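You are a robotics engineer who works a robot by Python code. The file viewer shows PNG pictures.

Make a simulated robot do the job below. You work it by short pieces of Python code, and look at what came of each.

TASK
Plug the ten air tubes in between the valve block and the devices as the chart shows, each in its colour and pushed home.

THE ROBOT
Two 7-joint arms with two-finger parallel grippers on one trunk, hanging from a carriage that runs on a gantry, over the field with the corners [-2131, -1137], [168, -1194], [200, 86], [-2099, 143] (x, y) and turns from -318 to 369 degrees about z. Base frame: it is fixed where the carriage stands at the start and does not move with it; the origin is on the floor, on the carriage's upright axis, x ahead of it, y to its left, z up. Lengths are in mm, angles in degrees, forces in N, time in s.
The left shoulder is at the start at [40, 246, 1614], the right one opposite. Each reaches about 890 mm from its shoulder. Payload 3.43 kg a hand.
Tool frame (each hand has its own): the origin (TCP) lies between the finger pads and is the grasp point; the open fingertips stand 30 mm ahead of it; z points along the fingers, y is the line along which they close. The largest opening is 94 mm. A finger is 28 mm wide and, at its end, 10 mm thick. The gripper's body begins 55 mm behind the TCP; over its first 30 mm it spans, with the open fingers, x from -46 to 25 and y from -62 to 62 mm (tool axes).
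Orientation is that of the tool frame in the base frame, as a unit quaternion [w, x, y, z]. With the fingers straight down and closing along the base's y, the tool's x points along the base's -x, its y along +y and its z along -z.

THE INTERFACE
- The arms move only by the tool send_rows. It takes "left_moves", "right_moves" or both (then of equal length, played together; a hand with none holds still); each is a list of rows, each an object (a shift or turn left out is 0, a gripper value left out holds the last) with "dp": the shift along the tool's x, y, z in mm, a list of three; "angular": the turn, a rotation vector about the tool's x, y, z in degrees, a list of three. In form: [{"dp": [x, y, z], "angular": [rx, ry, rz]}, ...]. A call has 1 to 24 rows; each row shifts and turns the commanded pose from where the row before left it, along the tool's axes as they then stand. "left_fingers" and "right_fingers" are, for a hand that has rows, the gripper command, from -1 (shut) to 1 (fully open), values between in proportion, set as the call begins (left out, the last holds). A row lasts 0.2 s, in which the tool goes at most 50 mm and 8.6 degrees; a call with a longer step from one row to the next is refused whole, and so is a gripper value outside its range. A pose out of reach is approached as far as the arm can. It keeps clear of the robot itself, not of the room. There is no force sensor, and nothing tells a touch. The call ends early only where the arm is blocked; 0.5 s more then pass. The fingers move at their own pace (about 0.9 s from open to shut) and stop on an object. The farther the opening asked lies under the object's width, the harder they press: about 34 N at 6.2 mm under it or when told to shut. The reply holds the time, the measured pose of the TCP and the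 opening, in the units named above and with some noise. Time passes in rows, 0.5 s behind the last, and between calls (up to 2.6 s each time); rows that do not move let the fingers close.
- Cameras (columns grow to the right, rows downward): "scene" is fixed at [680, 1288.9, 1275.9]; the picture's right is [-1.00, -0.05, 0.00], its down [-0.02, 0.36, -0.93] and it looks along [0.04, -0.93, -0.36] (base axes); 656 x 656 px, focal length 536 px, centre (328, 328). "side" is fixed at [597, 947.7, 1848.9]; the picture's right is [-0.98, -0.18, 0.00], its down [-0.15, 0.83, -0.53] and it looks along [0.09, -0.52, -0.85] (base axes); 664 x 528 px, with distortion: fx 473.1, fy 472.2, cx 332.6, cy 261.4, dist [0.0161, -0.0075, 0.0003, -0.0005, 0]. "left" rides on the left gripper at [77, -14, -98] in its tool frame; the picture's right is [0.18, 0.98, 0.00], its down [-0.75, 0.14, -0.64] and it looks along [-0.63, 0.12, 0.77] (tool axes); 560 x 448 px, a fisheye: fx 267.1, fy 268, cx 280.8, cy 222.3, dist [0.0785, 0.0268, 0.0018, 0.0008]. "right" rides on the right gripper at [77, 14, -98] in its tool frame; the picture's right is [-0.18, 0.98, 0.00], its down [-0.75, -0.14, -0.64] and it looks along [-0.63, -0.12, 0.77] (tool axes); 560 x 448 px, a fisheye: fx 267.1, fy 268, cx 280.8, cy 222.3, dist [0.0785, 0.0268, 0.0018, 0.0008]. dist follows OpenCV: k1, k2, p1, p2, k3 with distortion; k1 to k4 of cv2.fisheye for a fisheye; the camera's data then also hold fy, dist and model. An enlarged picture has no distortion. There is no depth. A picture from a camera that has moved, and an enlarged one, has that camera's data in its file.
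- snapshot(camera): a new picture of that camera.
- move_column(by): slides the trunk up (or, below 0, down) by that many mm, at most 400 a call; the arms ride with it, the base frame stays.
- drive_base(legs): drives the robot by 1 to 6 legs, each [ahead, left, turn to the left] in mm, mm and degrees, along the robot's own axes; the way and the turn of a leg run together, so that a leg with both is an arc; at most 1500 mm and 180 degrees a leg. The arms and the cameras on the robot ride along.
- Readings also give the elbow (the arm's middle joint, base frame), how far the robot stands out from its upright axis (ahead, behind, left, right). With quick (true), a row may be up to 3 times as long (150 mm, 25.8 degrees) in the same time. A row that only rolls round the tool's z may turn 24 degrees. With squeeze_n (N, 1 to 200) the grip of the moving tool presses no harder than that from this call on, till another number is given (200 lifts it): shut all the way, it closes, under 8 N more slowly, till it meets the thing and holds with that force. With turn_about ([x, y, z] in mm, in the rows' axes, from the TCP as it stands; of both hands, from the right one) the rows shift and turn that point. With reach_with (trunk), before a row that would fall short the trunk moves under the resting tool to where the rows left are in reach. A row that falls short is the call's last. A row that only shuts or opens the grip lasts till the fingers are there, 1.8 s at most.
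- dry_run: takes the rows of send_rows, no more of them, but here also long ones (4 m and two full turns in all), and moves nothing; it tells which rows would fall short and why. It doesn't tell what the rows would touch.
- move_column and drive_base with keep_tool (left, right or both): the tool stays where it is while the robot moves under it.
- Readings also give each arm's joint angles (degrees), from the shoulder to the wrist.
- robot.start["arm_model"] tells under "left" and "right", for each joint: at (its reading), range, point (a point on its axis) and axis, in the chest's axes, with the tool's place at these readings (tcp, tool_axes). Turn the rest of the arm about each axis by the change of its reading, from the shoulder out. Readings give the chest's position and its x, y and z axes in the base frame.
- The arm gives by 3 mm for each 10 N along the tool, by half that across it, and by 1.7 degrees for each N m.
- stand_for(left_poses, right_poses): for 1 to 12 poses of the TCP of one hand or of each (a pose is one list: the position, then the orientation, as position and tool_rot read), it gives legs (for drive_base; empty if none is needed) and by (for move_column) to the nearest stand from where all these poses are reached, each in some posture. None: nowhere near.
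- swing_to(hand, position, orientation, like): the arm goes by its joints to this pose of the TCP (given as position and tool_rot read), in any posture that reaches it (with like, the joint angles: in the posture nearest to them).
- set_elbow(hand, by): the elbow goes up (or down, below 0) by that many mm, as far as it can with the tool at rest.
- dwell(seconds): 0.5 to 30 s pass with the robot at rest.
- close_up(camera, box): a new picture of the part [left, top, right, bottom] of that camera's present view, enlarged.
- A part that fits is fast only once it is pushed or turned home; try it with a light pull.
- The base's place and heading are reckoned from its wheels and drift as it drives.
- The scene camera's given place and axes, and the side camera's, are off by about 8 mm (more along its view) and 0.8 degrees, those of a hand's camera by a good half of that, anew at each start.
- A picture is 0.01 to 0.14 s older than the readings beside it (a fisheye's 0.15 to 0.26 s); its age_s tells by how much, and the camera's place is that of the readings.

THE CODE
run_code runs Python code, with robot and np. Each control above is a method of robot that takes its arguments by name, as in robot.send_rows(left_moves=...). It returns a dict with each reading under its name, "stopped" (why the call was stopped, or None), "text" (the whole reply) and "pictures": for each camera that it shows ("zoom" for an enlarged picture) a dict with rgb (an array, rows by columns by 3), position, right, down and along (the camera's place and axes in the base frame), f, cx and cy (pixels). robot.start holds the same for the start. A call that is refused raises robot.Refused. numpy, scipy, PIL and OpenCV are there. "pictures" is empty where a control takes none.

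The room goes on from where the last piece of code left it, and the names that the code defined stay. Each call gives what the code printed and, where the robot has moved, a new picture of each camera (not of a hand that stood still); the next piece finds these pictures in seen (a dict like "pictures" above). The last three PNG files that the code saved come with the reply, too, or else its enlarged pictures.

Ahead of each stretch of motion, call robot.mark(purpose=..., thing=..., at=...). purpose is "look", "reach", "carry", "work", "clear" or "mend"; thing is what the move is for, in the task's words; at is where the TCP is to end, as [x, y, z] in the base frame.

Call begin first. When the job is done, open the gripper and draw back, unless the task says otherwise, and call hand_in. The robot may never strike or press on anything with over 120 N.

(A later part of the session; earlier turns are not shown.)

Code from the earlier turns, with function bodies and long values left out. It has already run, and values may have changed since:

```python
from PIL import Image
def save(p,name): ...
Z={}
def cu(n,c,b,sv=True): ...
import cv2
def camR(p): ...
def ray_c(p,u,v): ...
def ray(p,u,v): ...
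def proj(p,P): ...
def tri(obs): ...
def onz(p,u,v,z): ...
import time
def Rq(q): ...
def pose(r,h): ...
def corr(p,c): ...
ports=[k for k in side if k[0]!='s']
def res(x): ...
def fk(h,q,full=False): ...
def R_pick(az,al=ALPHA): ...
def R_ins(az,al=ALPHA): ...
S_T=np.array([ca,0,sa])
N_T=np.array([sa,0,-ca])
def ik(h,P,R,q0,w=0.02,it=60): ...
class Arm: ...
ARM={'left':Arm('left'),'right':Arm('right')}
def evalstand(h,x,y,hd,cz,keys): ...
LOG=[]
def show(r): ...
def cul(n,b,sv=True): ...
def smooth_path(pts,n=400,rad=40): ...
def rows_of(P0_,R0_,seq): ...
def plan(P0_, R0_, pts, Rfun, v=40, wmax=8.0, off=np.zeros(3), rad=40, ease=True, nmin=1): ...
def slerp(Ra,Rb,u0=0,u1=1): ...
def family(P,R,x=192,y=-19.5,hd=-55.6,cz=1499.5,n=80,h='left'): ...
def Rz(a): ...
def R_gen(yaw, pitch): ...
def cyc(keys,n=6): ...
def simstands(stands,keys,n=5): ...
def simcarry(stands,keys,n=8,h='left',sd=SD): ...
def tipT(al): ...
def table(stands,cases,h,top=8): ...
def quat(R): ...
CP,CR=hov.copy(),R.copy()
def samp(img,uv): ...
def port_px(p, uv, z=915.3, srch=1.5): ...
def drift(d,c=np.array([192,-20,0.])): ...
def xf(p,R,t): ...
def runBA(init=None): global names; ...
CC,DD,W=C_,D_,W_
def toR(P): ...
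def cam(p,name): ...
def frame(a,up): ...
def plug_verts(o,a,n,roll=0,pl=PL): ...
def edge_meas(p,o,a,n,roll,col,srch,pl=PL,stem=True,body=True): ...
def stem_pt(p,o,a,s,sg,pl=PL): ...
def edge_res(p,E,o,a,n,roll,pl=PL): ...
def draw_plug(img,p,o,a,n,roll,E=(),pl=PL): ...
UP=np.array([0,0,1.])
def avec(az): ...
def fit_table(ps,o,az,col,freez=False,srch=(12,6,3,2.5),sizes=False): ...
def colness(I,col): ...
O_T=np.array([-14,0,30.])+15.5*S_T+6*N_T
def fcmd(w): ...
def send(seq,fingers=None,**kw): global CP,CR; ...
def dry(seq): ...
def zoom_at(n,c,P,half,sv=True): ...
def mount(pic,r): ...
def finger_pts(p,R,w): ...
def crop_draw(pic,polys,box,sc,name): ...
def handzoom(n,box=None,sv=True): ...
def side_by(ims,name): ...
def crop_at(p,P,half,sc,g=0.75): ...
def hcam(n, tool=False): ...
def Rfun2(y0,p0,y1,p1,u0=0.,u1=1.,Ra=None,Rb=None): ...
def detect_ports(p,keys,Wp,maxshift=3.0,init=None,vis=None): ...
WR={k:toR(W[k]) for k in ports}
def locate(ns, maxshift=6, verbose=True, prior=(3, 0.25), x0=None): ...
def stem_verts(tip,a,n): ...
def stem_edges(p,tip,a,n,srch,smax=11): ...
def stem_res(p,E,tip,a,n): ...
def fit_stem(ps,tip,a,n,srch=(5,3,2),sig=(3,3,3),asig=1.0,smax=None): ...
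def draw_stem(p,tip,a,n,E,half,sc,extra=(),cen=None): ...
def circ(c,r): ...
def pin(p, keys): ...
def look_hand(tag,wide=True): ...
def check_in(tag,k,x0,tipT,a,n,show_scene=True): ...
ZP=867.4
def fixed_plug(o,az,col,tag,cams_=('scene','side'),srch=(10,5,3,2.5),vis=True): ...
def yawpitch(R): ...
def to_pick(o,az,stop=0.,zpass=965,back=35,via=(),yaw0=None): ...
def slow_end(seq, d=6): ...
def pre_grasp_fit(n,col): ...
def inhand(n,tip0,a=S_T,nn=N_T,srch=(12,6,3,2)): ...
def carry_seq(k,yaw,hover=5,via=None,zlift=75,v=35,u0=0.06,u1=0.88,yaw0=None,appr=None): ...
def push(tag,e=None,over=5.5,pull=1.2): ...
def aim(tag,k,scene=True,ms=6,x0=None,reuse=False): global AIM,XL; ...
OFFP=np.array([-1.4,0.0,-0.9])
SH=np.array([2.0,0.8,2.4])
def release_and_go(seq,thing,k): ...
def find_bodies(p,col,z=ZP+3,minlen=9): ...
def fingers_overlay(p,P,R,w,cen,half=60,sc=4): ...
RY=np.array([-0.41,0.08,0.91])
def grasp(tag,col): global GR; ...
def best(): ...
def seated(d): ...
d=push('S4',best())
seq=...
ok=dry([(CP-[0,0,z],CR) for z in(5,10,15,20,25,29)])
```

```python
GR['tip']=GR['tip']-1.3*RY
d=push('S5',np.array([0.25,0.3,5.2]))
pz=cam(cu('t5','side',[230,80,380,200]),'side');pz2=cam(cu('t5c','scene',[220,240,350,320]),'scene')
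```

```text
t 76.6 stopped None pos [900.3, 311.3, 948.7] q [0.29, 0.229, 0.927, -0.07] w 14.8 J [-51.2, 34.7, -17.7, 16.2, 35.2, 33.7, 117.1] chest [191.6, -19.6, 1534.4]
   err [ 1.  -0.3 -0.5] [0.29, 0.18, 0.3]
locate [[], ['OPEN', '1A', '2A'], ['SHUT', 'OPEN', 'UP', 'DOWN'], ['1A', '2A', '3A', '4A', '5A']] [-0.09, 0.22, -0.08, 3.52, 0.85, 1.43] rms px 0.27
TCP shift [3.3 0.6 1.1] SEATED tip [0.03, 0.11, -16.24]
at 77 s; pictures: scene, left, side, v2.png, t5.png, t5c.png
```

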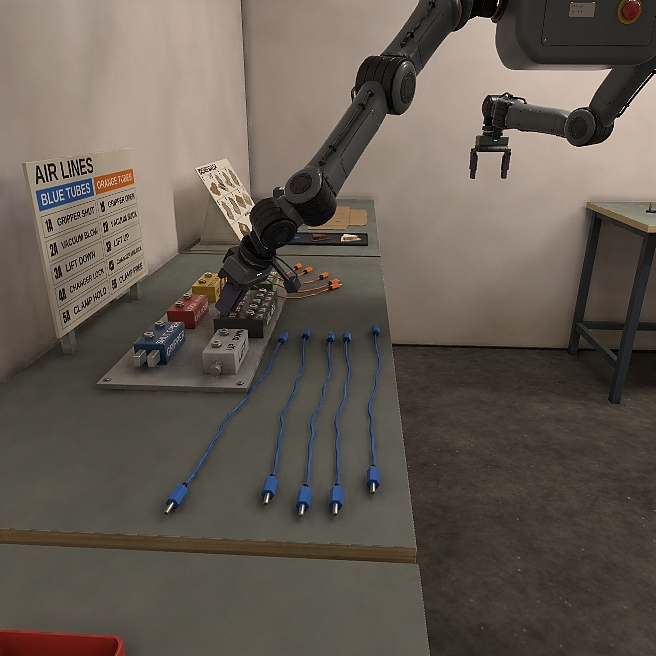

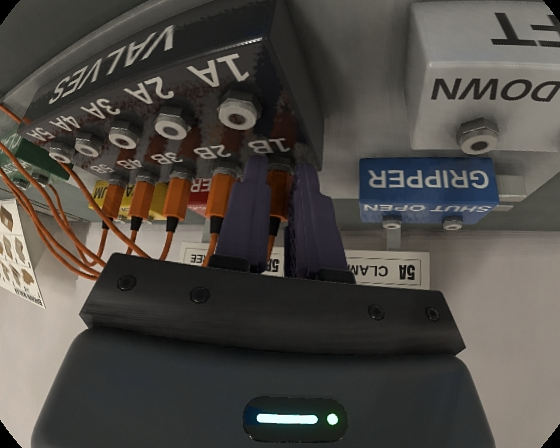

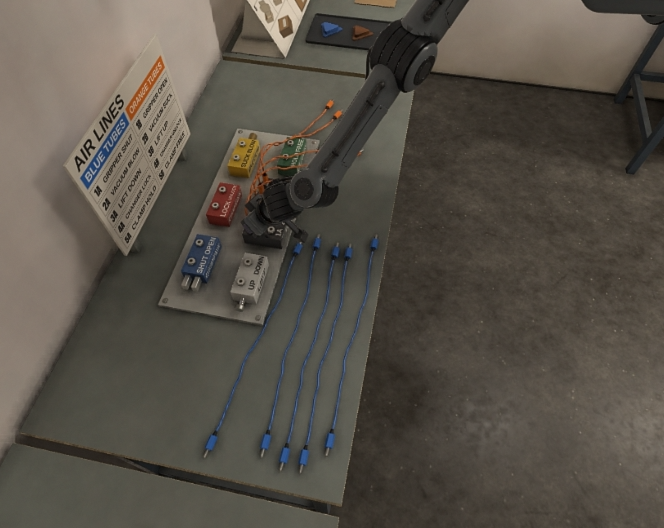

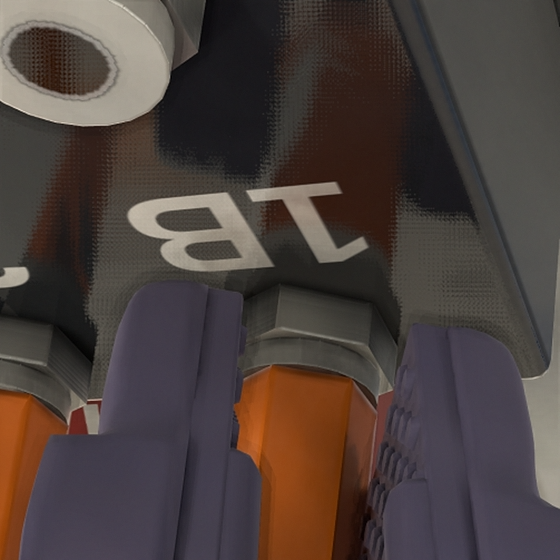

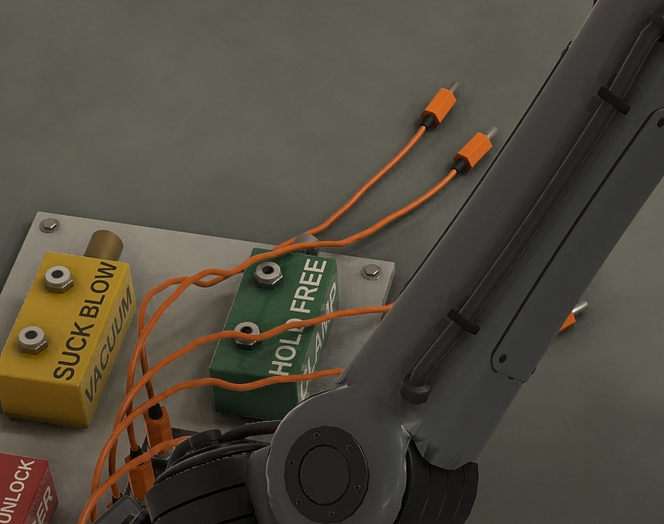

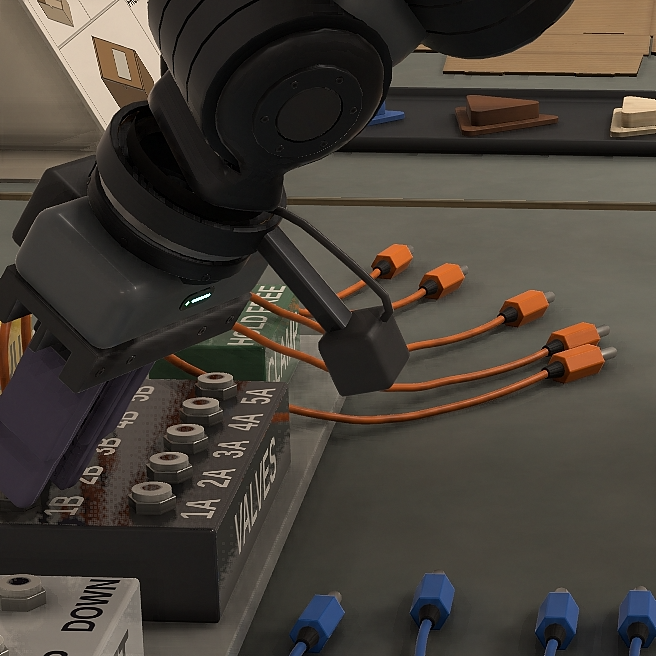

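```python
FAR={}
im=pz2['rgb'].copy()
for k,tipuv,bootuv in [('5B',(411,248),(374,273)),('4B',(466,268),(419,293)),('3B',(553,295),(499,320)),('2B',(609,330),(544,351)),('1B',(616,352),(543,374))]:
    t,b=onz(pz2,*tipuv,ZP),onz(pz2,*bootuv,ZP);az=np.degrees(np.arctan2(*(t-b)[1::-1]));o=(t+b)/2+avec(az)*10.5
    ps=[pz2]+([pz] if k in('5B','4B') else [])
    x,Es,e=fit_table(ps,o,az,'o',srch=(8,5,3,2.5));FAR[k]=(x[:3],x[3]%360);print(k,np.linalg.norm(t-b).round(1),x[:4],round(e,2));draw_plug(im,pz2,x[:3],avec(x[3]),UP,0)
Image.fromarray(im[220:420,340:640]).resize((900,600),Image.BICUBIC).save('v1.png')
def insR(k,az): return [*(WR[k]-[0,0,16]),180+az,-35]
def pk(k): o,az=FAR[k];return [*(o+15.5*avec(az)),az,55]
stands=[(192,y,hd,cz) for hd in [-55,-70,-85,-100] for cz in [1400,1450,1490,1535] for y in [80,-20]]
for a in (25,45):
    cs={k:[pk(k),insR(j,a)] for k,j in [('1B','OPEN'),('2B','SUCK'),('3B','UP'),('4B','UNLOCK'),('5B','FREE')]}
    print('az',a);TB=table(stands,cs,'left',6)
    cs={'b1':[[790,290,865,255,55],insR('1A',a)],'b3':[[708,280,865,268,55],insR('3A',a)],'b5':[[616,240,865,270,55],insR('5A',a)]}
    TB=table([(192,80,hd,cz) for hd in [-25,-40,-55,-70,-85] for cz in [1350,1400,1450,1490]],cs,'left',6)
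```

```text
5B 58.7 [ 813.3 -239.7  867.4 -110.6] 0.48
4B 58.4 [ 780.4 -198.   867.4 -116.6] 0.63
3B 57.4 [ 730.9 -145.3  867.4 -120.5] 0.17
2B 51.7 [ 700.6  -82.1  867.4 -132.5] 0.35
1B 53.7 [ 698.   -42.4  867.4 -133.3] 0.04
az 25
left ['1B', '2B', '3B', '4B', '5B']
   (80, -85, 1400)    25( -81)    22( -58)    18( -54)    21( -48)    33( -75)
   (-20, -85, 1450)    20( -68)    16( -70)    23( -73)    19( -70)    26( -51)
   (80, -100, 1490)    15( -50)    23( -53)    19( -50)    27( -46)    32( -41)
   (-20, -85, 1400)    14( -77)    19( -80)    21( -79)    21( -41)    24( -74)
   (80, -85, 1450)    24( -70)    12( -67)    20( -79)    16( -57)    24( -79)
   (80, -100, 1450)     9( -53)    17( -59)    13( -50)    21( -48)    30( -50)
left ['b1', 'b3', 'b5']
   (80, -55, 1350)    11( -45)     7( -84)    11( -91)
   (80, -70, 1400)     8( -16)     4( -39)     2( -67)
   (80, -25, 1350)   -13(-127)     3( -97)     5( -81)
   (80, -25, 1450)   -16(-107)     1(-106)     6( -96)
   (80, -55, 1450)    -3( -49)   -17(  30)   -15( -78)
   (80, -40, 1350)   -20( -51)     4( -76)   -27( -79)
az 45
left ['1B', '2B', '3B', '4B', '5B']
   (-20, -85, 1450)    18( -68)    26( -70)    25( -73)    34( -61)    34( -69)
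   (80, -85, 1400)    31( -81)    27( -82)    33( -54)    30( -78)    18( -57)
   (80, -85, 1450)    36( -70)    18( -83)    36( -79)    29( -57)    16( -79)
   (80, -85, 1490)    37( -73)    15( -83)    37( -79)    25( -78)    22( -76)
   (80, -100, 1490)    14( -50)    22( -53)    18( -50)    27( -47)    32( -41)
   (-20, -85, 1490)    13( -64)    24( -71)    27( -69)    32( -67)    37( -66)
left ['b1', 'b3', 'b5']
   (80, -55, 1350)    13( -45)     7( -84)     4( -91)
   (80, -25, 1350)     5(-126)     8( -97)     3( -81)
   (80, -70, 1400)     7( -16)     4( -39)     2( -67)
   (80, -40, 1450)    -1( -85)    13( -89)     6( -87)
   (80, -25, 1450)   -16(-107)    16(-106)    15( -96)
   (80, -40, 1400)    -1( -96)     1( -86)   -16( -82)
at 77 s; pictures: v1.png
```

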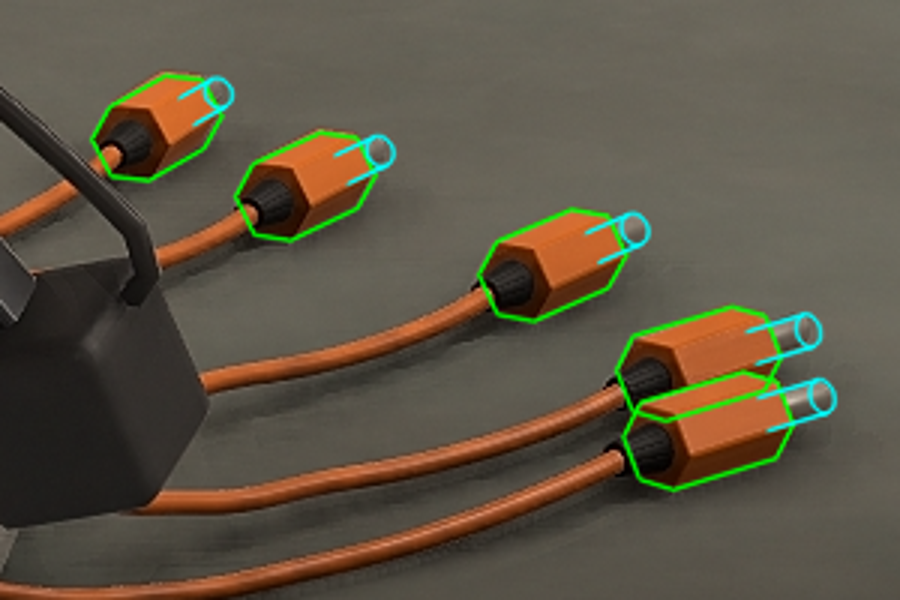

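```python
def chest(r=None):
    r=r or LOG[-1];return np.array(r['chest position']),np.array(r['chest axes']).T
def ikw(P,R,q0,null=0.5,dz=0):
    c,Rb=chest();c=c+[0,0,dz];q,e,m=ARM['left'].ik((Rb.T@(P-c))[None],(Rb.T@R)[None],np.array([q0],float),null=null);return q[0],e[0],m[0]
def swing_preview(q0,q1):
    c,Rb=chest();Qn=np.linspace(q0,q1,11);p,R,pts,ax=ARM['left'].fk(Qn)
    for i in range(11):
        P=c+Rb@p[i];RR=Rb@R[i];print('tip',np.round(P+RR@O_T),'cam',np.round(P+RR@[100,-14,-120]),'elbow',np.round(c+Rb@pts[i,3]))
o,az=FAR['1B'];R=R_pick(az);hov=o+[0,0,150]-R@O_T
M,QQ=simcarry([(191.6,-19.6,-84.8,1450)],[pk('1B'),insR('OPEN',30)]);print(M,QQ[0][[0,4,8]])
qh,e,m=ikw(hov,R,QQ[0][0]);print(qh,e,m)
O0=CP+CR@O_T
seq=plan(CP,CR,[O0-CR[:,2]*40,O0+[-110,0,90]],slerp(CR,CR),off=O_T,v=35);dry(seq)
q0,e,m=ikw(*seq[-1],LOG[-1]['left_joint angles'],null=0.05);print(q0,e)
swing_preview(q0,qh)
```

```text
[20.1] [[ -33.6   67.2  -68.6   58.4   62.4   50.  -116.4]
 [ -33.6   93.4 -102.6   74.5   55.6   20.2 -131.3]
 [ -36.5   67.  -107.8   37.1   26.6   -8.3 -127.5]]
[ -32.3   79.9  -80.6   73.4   71.2   41.8 -115.7] 5.198370536803957e-13 12.769016360082077
6 every row is in reach
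[-59.3  58.8 -85.2  62.8  78.4 -27.1 136.5] 2.361041872365351e-13
tip [ 809.  301. 1007.] cam [ 650.  370. 1080.] elbow [ 697.  159. 1429.]
tip [802. 258. 988.] cam [ 680.  377. 1068.] elbow [ 706.  146. 1426.]
tip [793. 215. 974.] cam [ 726.  369. 1061.] elbow [ 714.  133. 1425.]
tip [783. 174. 965.] cam [ 778.  339. 1057.] elbow [ 722.  120. 1425.]
tip [771. 134. 961.] cam [ 825.  287. 1058.] elbow [ 729.  107. 1426.]
tip [759.  97. 961.] cam [ 857.  219. 1066.] elbow [ 736.   94. 1428.]
tip [746.  62. 965.] cam [ 869.  146. 1083.] elbow [ 742.   81. 1431.]
tip [734.  31. 974.] cam [ 858.   78. 1108.] elbow [ 748.   69. 1436.]
tip [721.   3. 985.] cam [ 830.   28. 1138.] elbow [ 754.   57. 1441.]
tip [ 709.  -22. 1000.] cam [ 793.    2. 1167.] elbow [ 759.   46. 1448.]
tip [ 698.  -42. 1017.] cam [ 758.    1. 1191.] elbow [ 763.   36. 1456.]
at 77 s; pictures: scene, side
```

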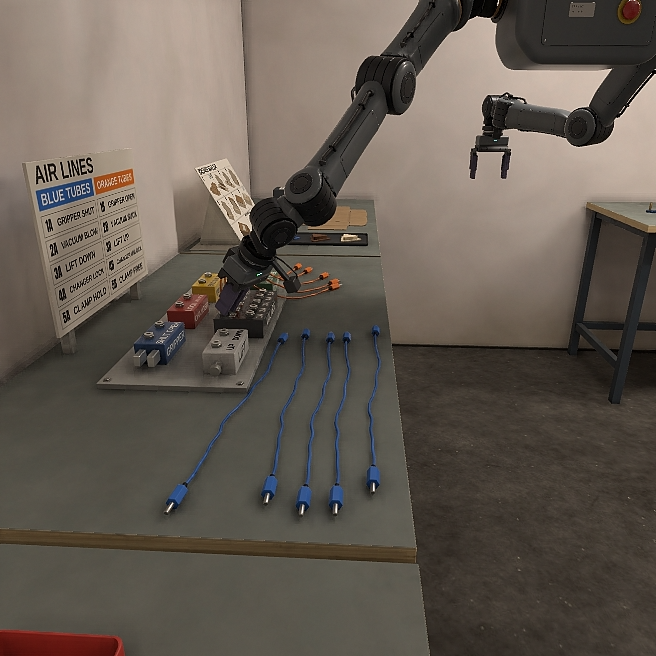

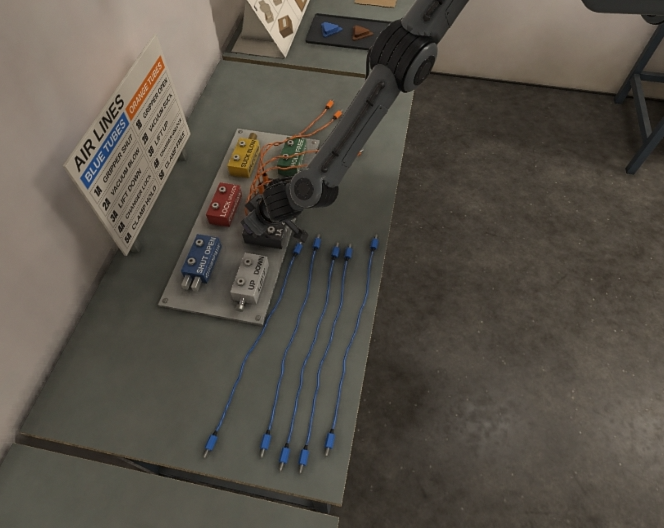

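```python
robot.mark(purpose='clear',thing='plug in 1B',at=seq[-1][0].tolist())
r=send([(CP,CR)],fcmd(25));r=send(seq)
q0=r['left_joint angles'];print(q0)
robot.mark(purpose='reach',thing='far end of the orange tube from 1B',at=(o-R@O_T).tolist())
r=robot.swing_to(hand='left',position=hov.tolist(),orientation=quat(R),like=qh.tolist());show(r)
CP,CR=hov.copy(),R.copy();z0=r['chest position'][2]
r=robot.move_column(by=-85);show(r);CP=CP+[0,0,r['chest position'][2]-z0];print(CP)
handzoom('H6a',[205,150,345,290])
cu('t6','side',[215,100,365,230]);cu('t6c','scene',[190,230,340,340])
```

```text
t 77.4 stopped None pos [899.4, 310.9, 950.4] q [0.289, 0.23, 0.927, -0.07] w 24.7 J [-52.3, 35.1, -19.1, 17.6, 36.4, 32.2, 118.6] chest [191.7, -19.7, 1534.5]
   err [ 0.1 -0.7  1.2] [0.35, 0.28, 0.19]
t 79.2 stopped None pos [788.8, 311.7, 1039.7] q [0.289, 0.234, 0.925, -0.072] w 24.7 J [-67.6, 57.9, -70.6, 64.8, 75.0, -20.2, 132.3] chest [191.5, -20.7, 1533.4]
   err [-0.5  0.1  0.5] [0.26, 0.23, -0.36]
[-67.6, 57.9, -70.6, 64.8, 75.0, -20.2, 132.3]
t 84.5 stopped None pos [720.1, -18.5, 1039.9] q [-0.424, -0.351, 0.815, -0.183] w 24.7 J [-30.1, 79.6, -83.2, 72.8, 71.9, 41.4, -115.3] chest [191.8, -19.6, 1535.9]
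t 86.2 stopped None pos [720.8, -18.3, 955.5] q [-0.424, -0.352, 0.814, -0.183] w 24.7 J [-32.8, 79.9, -80.0, 73.4, 71.1, 41.9, -115.7] chest [191.9, -20.6, 1450.1]
[720.  -19.1 954.3]
at 86 s; pictures: scene, right, left, side, H6a.png, t6.png, t6c.png
```

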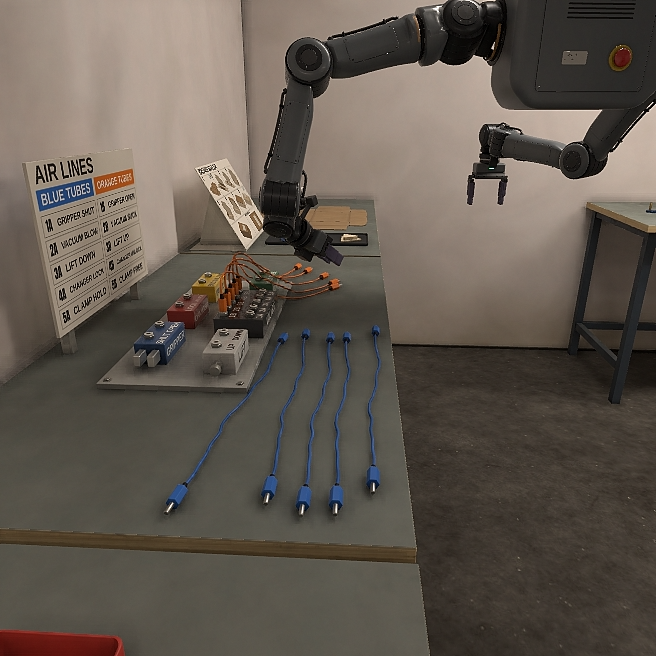

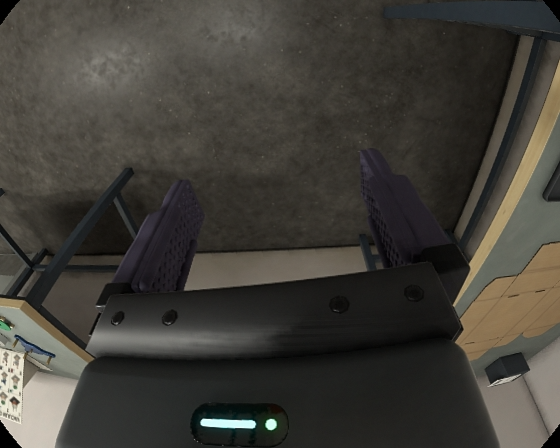

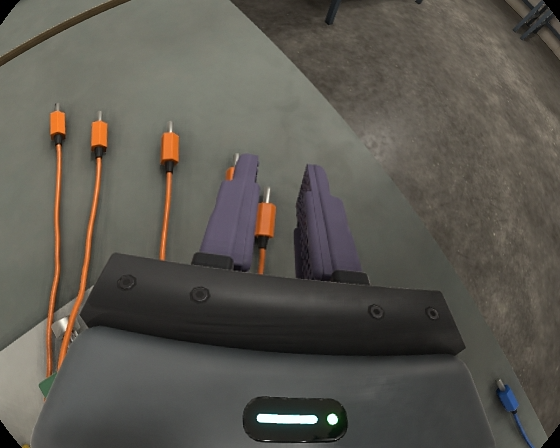

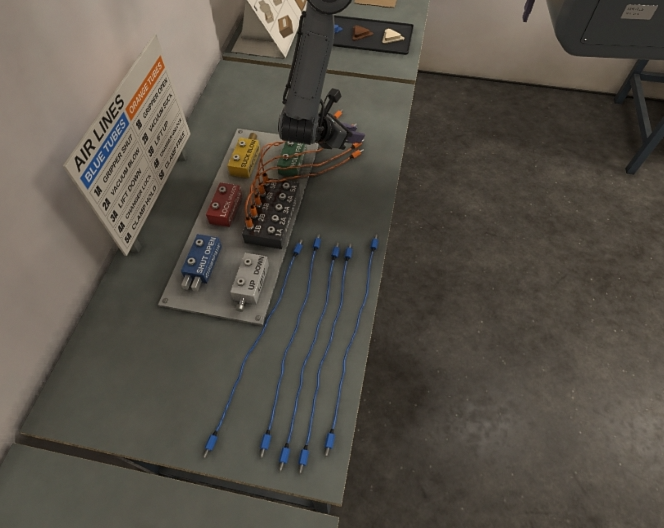

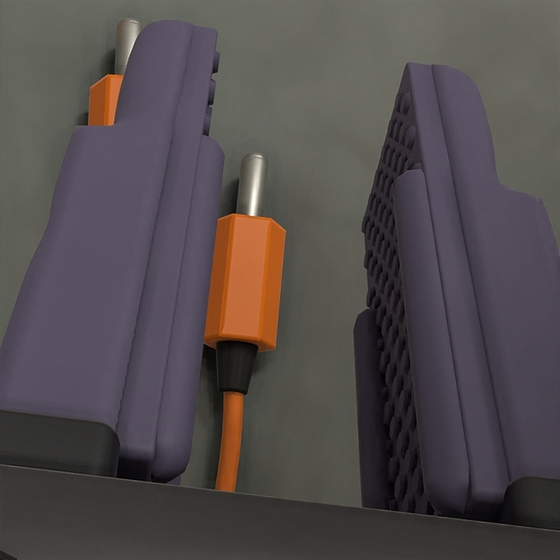

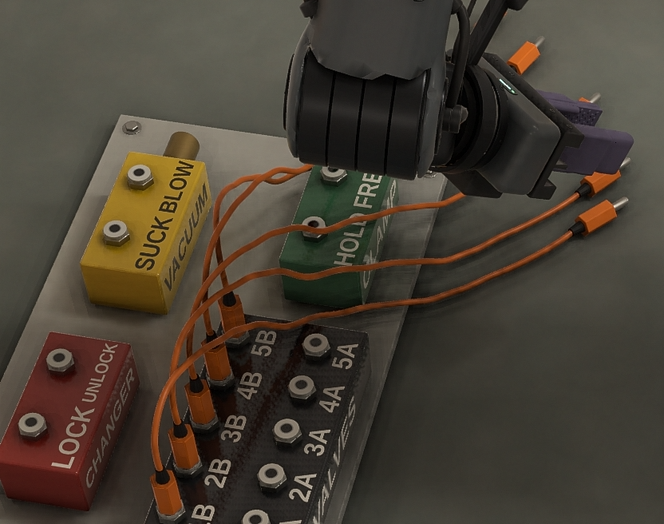

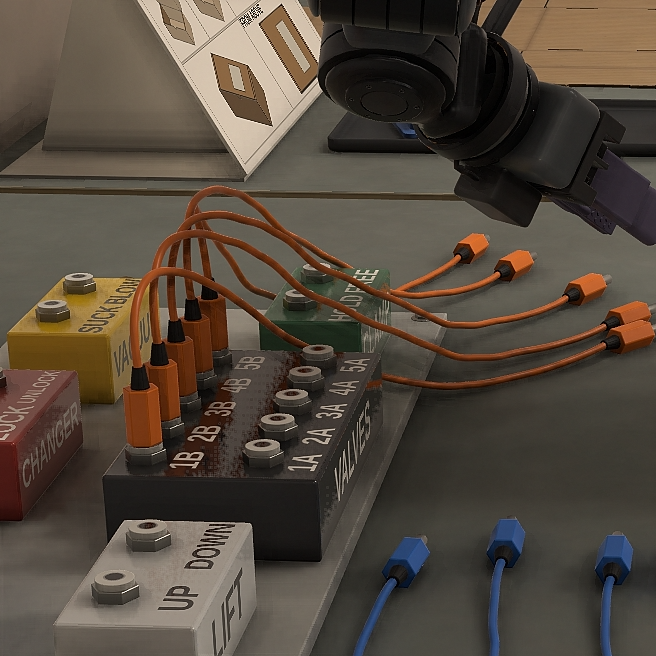

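```python
Qp=cam(Z['plate_side'],'side');Qpc=cam(Z['plate_scene'],'scene')
print('block top',tri([(Qp,313,292),(Qpc,369,294)]),tri([(Qp,407,303),(Qpc,515,298)]),'plate top',tri([(Qp,114,463),(Qpc,20,488)]),tri([(Qp,360,509),(Qpc,470,500)]))
ZB_=911.
for nm,cs in {'valve':[(313,292),(407,303),(449,172),(361,161)],'gripper':[(168,384),(224,391),(258,303),(205,296)],'changer':[(226,250),(278,256),(301,178),(252,172)],'vacuum':[(278,131),(327,137),(349,72),(303,66)],'clamp':[(397,128),(445,133),(465,68),(418,63)],'lift':[(286,432),(341,439),(374,346),(320,340)]}.items():
    print(nm,[np.round(onz(Qp,*c,ZB_)[:2]).tolist() for c in cs])
print('plate',[np.round(onz(Qp,*c,870)[:2]).tolist() for c in [(114,463),(360,509),(496,71),(301,44)]])
p1,p2=cam(Z['t6'],'side'),cam(Z['t6c'],'scene')
def tri_curve(pa,ua,pb,ub):
    ub=np.array(ub,float);t=np.linspace(0,len(ub)-1,400);U=np.c_[np.interp(t,range(len(ub)),ub[:,0]),np.interp(t,range(len(ub)),ub[:,1])];out=[]
    for a in ua:
        r=[tri([(pa,*a),(pb,*u)]) for u in U];i=np.argmin([x[1][0] for x in r]);out.append(np.r_[r[i][0],r[i][1][0]])
    return np.array(out)
print(tri_curve(p1,[(161,469),(155,430),(160,392),(175,371),(205,348),(245,331),(290,323),(345,313),(400,305),(450,292),(520,262),(571,235)],p2,[(139,367),(138,330),(139,295),(148,277),(170,270),(200,278),(235,298),(270,324),(305,347),(345,372),(385,385),(440,386),(520,372),(602,348)]))
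```

```text
block top (array([937. , 319.4, 909.4]), array([0.1, 0.1])) (array([840.3, 313.9, 905.4]), array([0.9, 0.9])) plate top (array([1086.8,  524.6,  870.5]), array([0.3, 0.3])) (array([836.8, 531.9, 871.1]), array([1., 1.]))
valve [[937.0, 320.0], [838.0, 318.0], [832.0, 138.0], [932.0, 138.0]]
gripper [[1046.0, 451.0], [990.0, 450.0], [988.0, 343.0], [1045.0, 344.0]]
changer [[1042.0, 283.0], [985.0, 282.0], [991.0, 173.0], [1047.0, 174.0]]
vacuum [[1037.0, 110.0], [979.0, 109.0], [981.0, 5.0], [1038.0, 4.0]]
clamp [[904.0, 83.0], [849.0, 81.0], [848.0, -25.0], [904.0, -24.0]]
lift [[917.0, 483.0], [864.0, 482.0], [859.0, 374.0], [914.0, 376.0]]
plate [[1087.0, 524.0], [838.0, 531.0], [820.0, -68.0], [1070.0, -75.0]]
[[ 901.9  340.2 1008.6    0. ]
 [ 920.2  297.6  986.9    0.3]
 [ 928.9  261.2  976.3    0.4]
 [ 922.3  249.4  983.     0.1]
 [ 912.2  222.2  974.9    0. ]
 [ 898.6  187.   953.6    0. ]
 [ 881.4  150.8  924.5    0. ]
 [ 857.7  105.5  889.1    0.1]
 [ 826.8   77.4  872.3    0.1]
 [ 796.2   55.9  867.9    0.3]
 [ 752.9   19.1  866.8    0. ]
 [ 722.5  -13.2  866.2    0.8]]
at 86 s; pictures: none, as the robot has not moved
```

```python
BOX=np.array([[835,935,138,319,910],[989,1046,343,451,910],[988,1045,173,282,910],[980,1038,4,110,910],[848,904,-25,82,910],[861,916,375,483,910],[828,1080,-72,528,870.5],[-1e4,1e4,-1e4,1e4,860.4],[1178,1190,10,435,1210]],float)
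def sdf_box(X,c,h):
    q=np.abs(X-c)-h;qp=np.maximum(q,0);d=np.linalg.norm(qp,axis=1);ins=d<1e-9;g=qp/(d[:,None]+1e-12)
    k=q.argmax(1);g[ins]=np.eye(3)[k[ins]];d=np.where(ins,q.max(1),d);return d,g*np.where(X>=c,1,-1)
def sdf_all(X,hand,caps):
    D=[];G=[]
    for b in BOX:
        d,g=sdf_box(X,np.array([(b[0]+b[1])/2,(b[2]+b[3])/2,b[4]-300]),np.array([(b[1]-b[0])/2,(b[3]-b[2])/2,300]));D.append(d-2);G.append(g)
    if hand is not None:
        P,R=hand;Xt=(X-P)@R
        for c,h in [((0,14,-12),(14,7,42)),((0,-14,-12),(14,7,42)),((0,0,-105),(25,44,50)),((-35,0,-75),(11,18,20))]:
            d,g=sdf_box(Xt,np.array(c,float),np.array(h,float));D.append(d-2);G.append(g@R.T)
    if caps is not None and len(caps):
        A,B,r=caps[:,:3],caps[:,3:6],caps[:,6];AB=B-A;t=np.clip(((X[:,None]-A)*AB).sum(2)/(AB**2).sum(1),0,1);V=X[:,None]-(A+t[...,None]*AB);d=np.linalg.norm(V,axis=2);k=(d-r).argmin(1);i=np.arange(len(X))
        D.append(d[i,k]-r[k]-2);G.append(V[i,k]/(d[i,k][:,None]+1e-9))
    D=np.array(D);k=D.argmin(0);i=np.arange(len(X));return D[k,i],np.array(G)[k,i]
class Rod:
    def __init__(s,X,L=440,Lg=50,mu=0.6,N=41):
        X=np.array(X,float);u=np.r_[0,np.cumsum(np.linalg.norm(np.diff(X,axis=0),axis=1))];t=np.linspace(0,u[-1],N);s.X=np.c_[[np.interp(t,u,X[:,j]) for j in range(3)]].T
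        s.N=N;s.l=L/(N-1);s.kb=Lg**3/s.l**3;s.ks=1.5e5/s.l;s.mu=mu;s.fn=np.zeros(N);s.nn=np.tile(UP,(N,1))
        D2=np.zeros((N,N+2))
        for i in range(N): D2[i,i:i+3]=[1,-2,1]
        s.B=D2.T@D2*s.kb
    def step(s,e0,e1,hand=None,caps=None,it=25,damp=0.05):
        N=s.N;X0=s.X.copy();Y=np.r_[[e0[0]-e0[1]*s.l],s.X,[e1[0]-e1[1]*s.l]];Y[1]=e0[0];Y[N]=e1[0];fr=np.arange(2,N);idx=(fr[:,None]*3+np.arange(3)).ravel();kc=400.
        def EG(Y,H=False):
            X=Y[1:-1];e=np.diff(X,axis=0);n=np.linalg.norm(e,axis=1);t=e/n[:,None];st=n-s.l;d,g=sdf_all(X,hand,caps);pen=np.maximum(-d,0);pen[[0,1,-2,-1]]=0
            dx=X-X0;dt=dx-s.nn*(dx*s.nn).sum(1)[:,None];m=np.sqrt((dt**2).sum(1)+0.04);BY=s.B@Y
            E=.5*(Y*BY).sum()+.5*s.ks*(st**2).sum()+s.l*X[:,2].sum()+.5*kc*(pen**2).sum()+(s.mu*s.fn*m).sum()+.5*damp*(dx**2).sum()
            if not H: return E
            G=BY.copy();f=s.ks*st[:,None]*t;G[1:-2]-=f;G[2:-1]+=f;G[1:-1,2]+=s.l;G[1:-1]+=-kc*pen[:,None]*g+(s.mu*s.fn/m)[:,None]*dt+damp*dx
            Hh=np.kron(s.B,np.eye(3)).reshape(N+2,3,N+2,3);tt=t[:,:,None]*t[:,None];K=s.ks*(tt+np.maximum(st/n,0)[:,None,None]*(np.eye(3)-tt));i=np.arange(1,N)
            Hh[i,:,i,:]+=K;Hh[i+1,:,i+1,:]+=K;Hh[i,:,i+1,:]-=K;Hh[i+1,:,i,:]-=K;j=np.arange(1,N+1)
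            Hh[j,:,j,:]+=kc*(pen>0)[:,None,None]*g[:,:,None]*g[:,None]+(s.mu*s.fn/m)[:,None,None]*(np.eye(3)-s.nn[:,:,None]*s.nn[:,None])+damp*np.eye(3)
            return E,G.ravel()[idx],Hh.reshape(3*N+6,-1)[np.ix_(idx,idx)],pen,g,st
        for _ in range(it):
            E,G,H,pen,g,st=EG(Y,True);p=-np.linalg.solve(H,G).reshape(-1,3);a=min(1,6/np.abs(p).max())
            for _2 in range(8):
                Y2=Y.copy();Y2[fr]+=a*p
                if EG(Y2)<E: break
                a*=0.4
            Y=Y2
            if np.abs(a*p).max()<0.02: break
        s.X=Y[1:-1];s.fn=0.5*s.fn+0.5*np.minimum(kc*pen,300);s.nn=np.where((pen>0)[:,None],g,s.nn);s.tension=s.ks*st.max()
def port_end(k): return (WR[k]+[0,0,36.],UP)
def hand_end(P,R): return (P+R@(O_T-36.5*S_T),-R@S_T)
def plug_caps(keys): return np.array([[*(WR[k]),*(WR[k]+[0,0,27]),8] for k in keys]).reshape(-1,7)
def tube_caps(X): X=X[::2];return np.c_[X[:-1],X[1:],np.full(len(X)-1,3.)]
obs1B=np.array([[920.5,301,955],[920.2,297.6,982],[925,270,986],[922.3,249.4,983],[912.2,222.2,974.9],[898.6,187,953.6],[881.4,150.8,924.5],[857.7,105.5,889.1],[826.8,77.4,872.3],[796.2,55.9,867.9],[752.9,19.1,864],[722.5,-16,867]])
print('len',np.linalg.norm(np.diff(obs1B,axis=0),axis=1).sum())
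o,az=FAR['1B'];e1=(o-36.5*avec(az),-avec(az));t0=time.time()
for Lg in(40,50,60,75):
    rd=Rod(obs1B,L=437,Lg=Lg)
    for _ in range(8): rd.step(port_end('1B'),e1)
    print(Lg,'apex',rd.X[rd.X[:,2].argmax()],'z at y=222,187,151,105',np.interp([-222,-187,-151,-105],-rd.X[3:,1],rd.X[3:,2]),round(rd.tension),round(time.time()-t0,1))
```

```text
len 447.8396396059355
40 apex [927.3 283.6 964.4] z at y=222,187,151,105 [920.4 912.  912.7 882.6] 22 0.0
50 apex [928.3 276.8 972.4] z at y=222,187,151,105 [946.  926.4 915.9 884.7] 1 0.1
60 apex [922.9 269.7 980.7] z at y=222,187,151,105 [966.6 942.9 917.5 881.7] -5 0.1
75 apex [914.9 262.4 986.4] z at y=222,187,151,105 [976.5 952.8 921.5 881.6] 13 0.1
at 86 s; pictures: none, as the robot has not moved
```

```python
LG=72
def init_tube(k,o,az):
    e0=port_end(k);e1=(o-36.5*avec(az),-avec(az));d=e1[0]-e0[0];h=d*[1,1,0]/np.linalg.norm(d[:2])
    X=[e0[0],e0[0]+[0,0,30]+h*10,e0[0]+[0,0,35]+h*60,e0[0]+d*0.6+[0,0,10],e1[0]+e1[1]*60,e1[0]];rd=Rod(X,Lg=LG)
    for _ in range(10): rd.step(e0,e1)
    return rd
TUBES={k:init_tube(k,*FAR[k]) for k in FAR};PLUGGED=['1B','2B','3B','4B','5B']
import copy
def sim(k,seq,dest,tubes=None,plugged=None,mu=0.6,Lg=LG,sub=3):
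    tubes=TUBES if tubes is None else tubes;plugged=PLUGGED if plugged is None else plugged
    rd=copy.deepcopy(tubes[k]);rd.mu=mu;rd.B*=(Lg/LG)**3;caps=np.vstack([plug_caps([j for j in plugged if j!=k])]+[tube_caps(t.X) for j,t in tubes.items() if j!=k]);tmax=0;hist=[]
    for (P0_,R0_),(P1_,R1_) in zip(seq[:-1],seq[1:]):
        f=slerp(R0_,R1_)
        for u in np.linspace(0,1,sub+1)[1:]:
            P,R=P0_+(P1_-P0_)*u,f(u);rd.step(port_end(k),hand_end(P,R),(P,R),caps,it=12);tmax=max(tmax,rd.tension)
        hist.append(rd.X.copy())
    held=rd.X.copy()
    for u in np.linspace(0,1,4): rd.step(port_end(k),port_end(dest) if u>0.5 else hand_end(P-[0,0,20*u],R),None,caps)
    for _ in range(8): rd.step(port_end(k),port_end(dest),None,caps)
    rd.B/=(Lg/LG)**3
    return rd,held,hist,tmax
def topview(curves,box=(640,1200,-140,560),sc=0.9,title=''):
    Wd,H=int((box[1]-box[0])*sc),int((box[3]-box[2])*sc);im=np.full((H,Wd,3),245,np.uint8);f=lambda P:np.round(np.c_[(box[1]-np.atleast_2d(P)[:,0])*sc,(np.atleast_2d(P)[:,1]-box[2])*sc]).astype(np.int32)
    for b in BOX[[6,0,1,2,3,4,5,8]]: q=f(np.array([[b[0],b[2]],[b[1],b[3]]]));cv2.rectangle(im,tuple(q[0].tolist()),tuple(q[1].tolist()),(150,150,150),1)
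    for k in ports: cv2.circle(im,tuple(f(WR[k])[0].tolist()),int(8*sc),(0,0,0),-1 if k in PLUGGED else 1)
    for X,c,w in curves: cv2.polylines(im,[f(X)],False,c,w,cv2.LINE_AA)
    cv2.putText(im,title,(5,15),0,0.5,(0,0,0));return im
def free_report(X,keys):
    return {k:(int(np.linalg.norm(X[:,:2]-WR[k][:2],axis=1).min()),int(X[np.linalg.norm(X[:,:2]-WR[k][:2],axis=1).argmin(),2]-918.7)) for k in keys}
def carry_plan(o,az,k,yaw,via,hover=5,zlift=70,v=42,u0=0.04,u1=0.85,above=38,P0R0=None,off=O_T,rad=60):
    P0_,R0_=(o-R_pick(az)@off,R_pick(az)) if P0R0 is None else P0R0;O0=P0_+R0_@off;Oh=WR[k]-SH+[0,0,15.5+hover];d=(np.array(via[0])-O0)*[1,1,0];d/=np.linalg.norm(d)
    pts=[O0+d*12+[0,0,zlift]]+[np.array(p,float) for p in via]+[Oh+[0,0,above],Oh]
    return [(P0_,R0_)]+slow_end(plan(P0_,R0_,pts,Rfun2(az,55,yaw,-35,u0,u1,Ra=R0_),off=off,v=v,rad=rad),4)
o,az=FAR['1B'];ims=[];t0=time.time()
for nm,via in [('direct',[(850,150,1130)]),('far',[(850,170,1200),(1110,315,1150),(1085,320,1000)]),('far2',[(850,170,1200),(1100,350,1130)])]:
    sq=carry_plan(o,az,'OPEN',210,via);cs=[(t.X,(255,200,150),1) for t in TUBES.values()]+[(np.array([p+R@O_T for p,R in sq]),(0,160,0),1)]
    for mu,Lg,c in[(0.3,75,(255,0,0)),(0.8,65,(0,0,255))]:
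        rd,held,hist,tm=sim('1B',sq,'OPEN',mu=mu,Lg=Lg);cs+=[(rd.X,c,2)];print(nm,len(sq),round(tm),free_report(rd.X,['LOCK','UNLOCK','SHUT','DOWN']),rd.X[20],round(time.time()-t0))
    ims.append(topview(cs,title=nm))
side_by(ims,'v1.png')
```

```text
direct 20 255 {'LOCK': (17, 16), 'UNLOCK': (41, -6), 'SHUT': (54, 36), 'DOWN': (104, 36)} [962.4 197.3 903. ] 1
direct 20 484 {'LOCK': (63, 66), 'UNLOCK': (95, 66), 'SHUT': (54, 36), 'DOWN': (100, 60)} [891.6 216.8 989.8] 2
far 26 141 {'LOCK': (76, 39), 'UNLOCK': (126, 52), 'SHUT': (36, 62), 'DOWN': (104, 46)} [1074.3  378.5  882.8] 4
far 26 564 {'LOCK': (18, 9), 'UNLOCK': (72, 9), 'SHUT': (53, 45), 'DOWN': (104, 36)} [1082.   297.1  870. ] 5
far2 25 169 {'LOCK': (30, 0), 'UNLOCK': (83, 0), 'SHUT': (53, 46), 'DOWN': (104, 36)} [1082.7  312.   871. ] 6
far2 25 386 {'LOCK': (48, 2), 'UNLOCK': (100, 11), 'SHUT': (41, 57), 'DOWN': (104, 36)} [1078.4  350.   872.2] 8
at 86 s; pictures: v1.png
```

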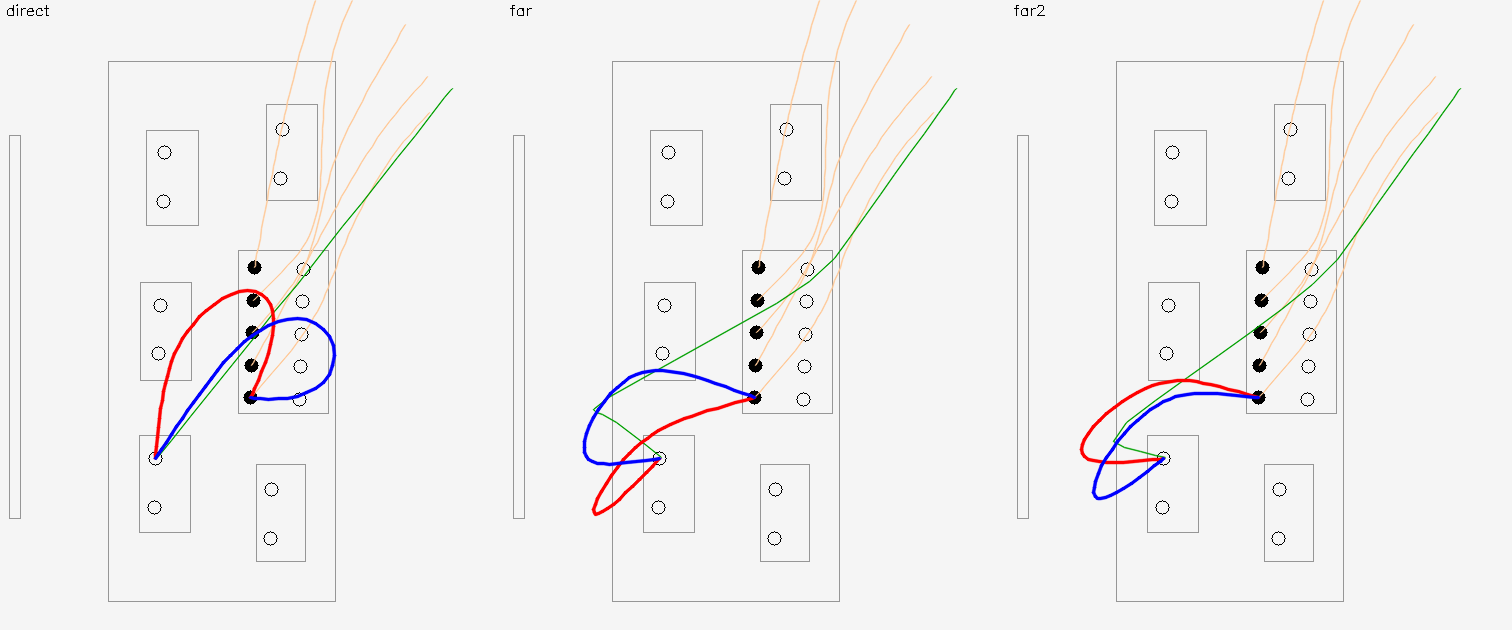

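```python
o,az=FAR['1B']
ox,azx,ims=fixed_plug(o,az,'o','P6')
def hand_plug(n,o,az,col,z=None):
    p=hcam(n);x,Es,e=fit_table([p],[o[0],o[1],ZP-1.0 if z is None else z],az,col,srch=(25,12,6,3,2.5));print('hand sees',np.round(x[:4],2).tolist(),round(e,2),len(Es[0]))
    im=p['rgb'].copy();draw_plug(im,p,x[:3],avec(x[3]),UP,0);return x[:3],x[3],im
oh,azh,im=hand_plug('H6a',ox,azx,'o');side_by(ims+[im],'v3.png')
def descend(oh,azh):
    R=R_pick(azh);G=oh-R@O_T;h=CP[2]-G[2]
    seq=slow_end(plan(CP,CR,[G+[0,0,min(25,h*0.5)],G],slerp(CR,R,0,0.6),v=22,nmin=3),4)
    return send(seq+[seq[-1]]*2)
if np.linalg.norm((oh-ox)[:2])<6:
    r=descend(oh,azh);handzoom('G6a',sv=False);grasp('G6','o')
    def carry2(k,yaw,via,**kw):
        off=GR['tip']-15.5*GR['a'];return carry_plan(None,yawpitch(CR)[0],k,yaw,via,P0R0=(CP,CR),off=off,**kw)[1:]
    seq=carry2('OPEN',210,[(850,170,1200),(1100,350,1130)]);print(len(seq));dry(seq[1::2]+[seq[-1]])
```

```text
plug [698.05, -41.42, 867.68, 227.6] 0.2 [36, 40]
hand sees [697.59, -45.6, 866.4, 228.06] 0.07 37
t 87.6 stopped None pos [719.7, -20.3, 888.5] q [-0.422, -0.362, 0.809, -0.188] w 24.7 J [-29.5, 67.0, -76.0, 57.4, 67.4, 46.3, -112.3] chest [191.9, -20.6, 1450.1]
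   err [ 0.7  1.5 -0.6] [0.01, 0.1, 0.11]
before grip: s,n,y [-0.0, 0.35, -0.26] yaw 0.03 e 0.25 120
t 88.5 stopped None pos [719.6, -20.3, 888.5] q [-0.422, -0.362, 0.809, -0.188] w 14.7 J [-29.5, 67.1, -76.0, 57.5, 67.4, 46.2, -112.4] chest [191.8, -20.6, 1450.1]
   err [ 0.6  1.5 -0.6] [0.01, 0.1, 0.11]
stem in hand [8.87, -0.38, 51.83] [-0.08, 0.0, 0.07, 0.27, 0.56] 0.24 42
24
13 every row is in reach
at 89 s; pictures: scene, left, side, v3.png
```

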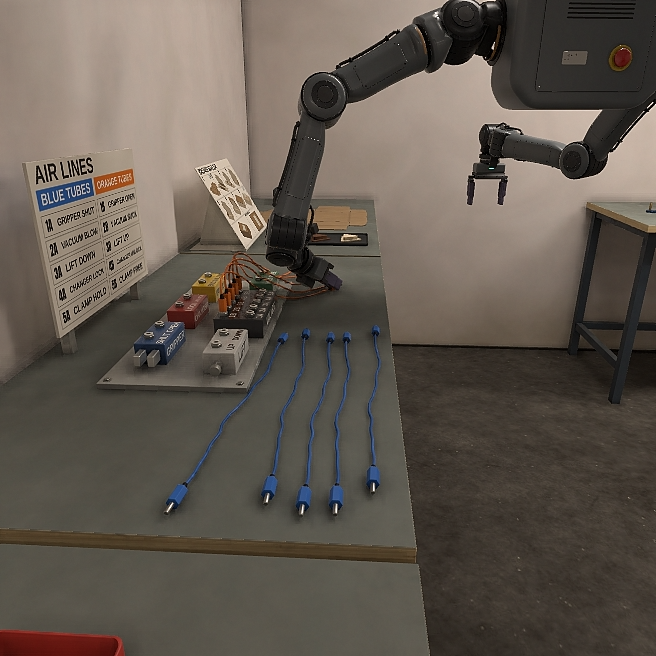

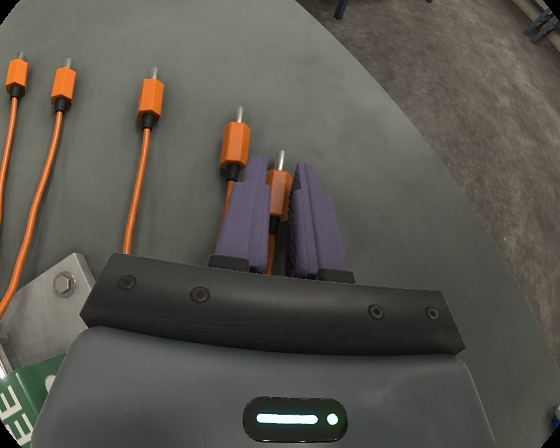

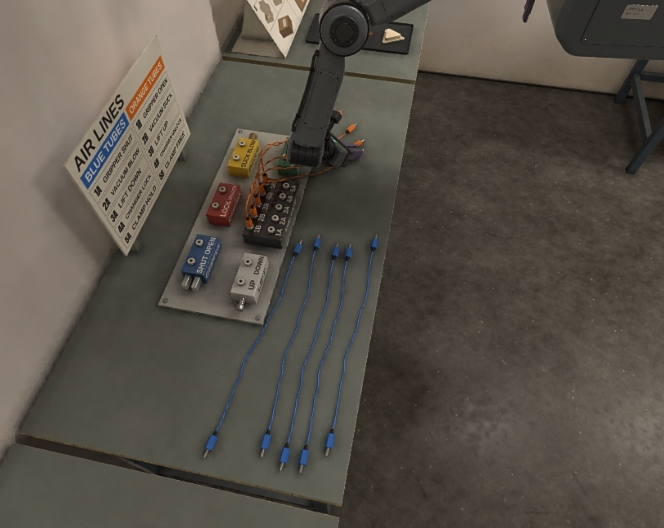

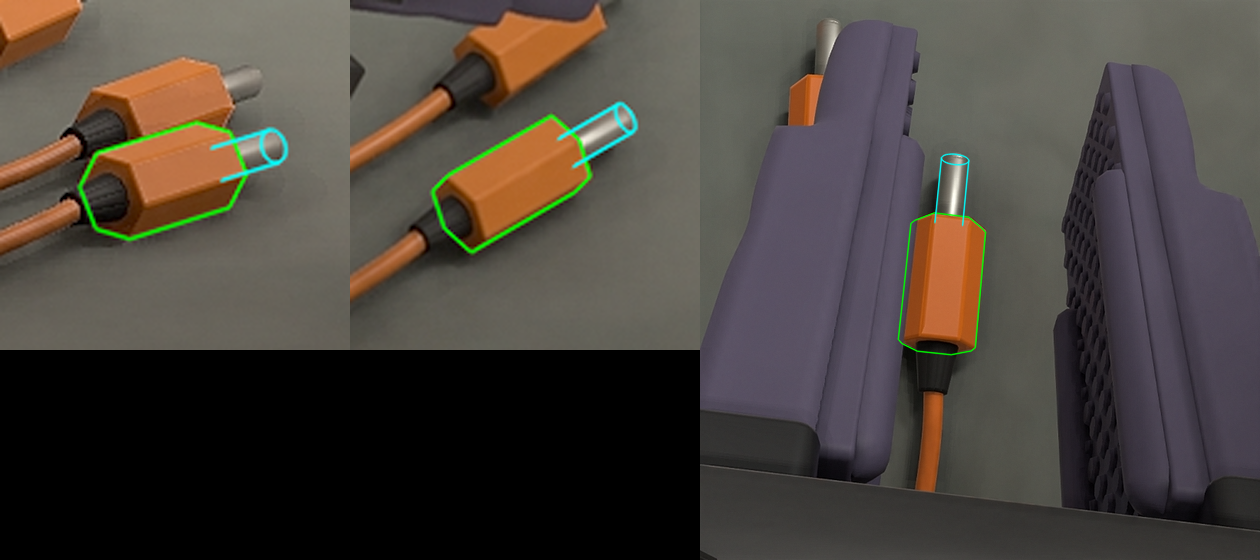

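```python
seq=carry2('OPEN',210,[(850,170,1200),(1100,350,1130)],hover=7);print(len(seq))
robot.mark(purpose='carry',thing='orange tube from 1B to GRIPPER OPEN',at=seq[-1][0].tolist())
r=send(seq)
r=robot.dwell(seconds=0.6);show(r)
aim('A6','OPEN',ms=8,x0=np.array([0,0,0,2,2,2.]))
```

```text
24
t 93.9 stopped None pos [1005.7, 358.2, 972.7] q [0.289, -0.246, 0.922, 0.076] w 14.7 J [-30.9, 70.1, -119.9, 43.1, 30.1, -12.9, -123.5] chest [191.8, -20.5, 1450.2]
   err [-0.5  0.9  1.8] [-0.21, 0.14, -0.16]
t 94.6 stopped None pos [1005.9, 357.9, 972.8] q [0.289, -0.246, 0.922, 0.076] w 14.7 J [-30.9, 70.2, -119.9, 43.1, 30.1, -12.8, -123.5] chest [191.8, -20.5, 1450.2]
stem in hand [9.11, -0.41, 52.18] [0.43, 0.0, -0.04, -0.07, -0.28] 0.27 41
locate [['OPEN'], ['SHUT', 'OPEN'], ['SHUT', 'OPEN', 'UP', 'DOWN'], ['LOCK']] [-0.37, 0.1, -0.21, 1.92, 1.71, 3.8] rms px 0.38
TCP shift [2.1 1.1 3.2] axis [-0.011, -0.0, -1.0]
port local [0.04, 0.03, 0.0]
tip - port (hand) [-0.08, -0.02, 7.24]
pin 2 [-0.1, -1.48] sd [0.33, 0.19]
scene: depth 1.11 res 1.23 20 tip - port (both) [0.71, 0.52, 6.67]
at 95 s; pictures: scene, left, side, v1.png
```

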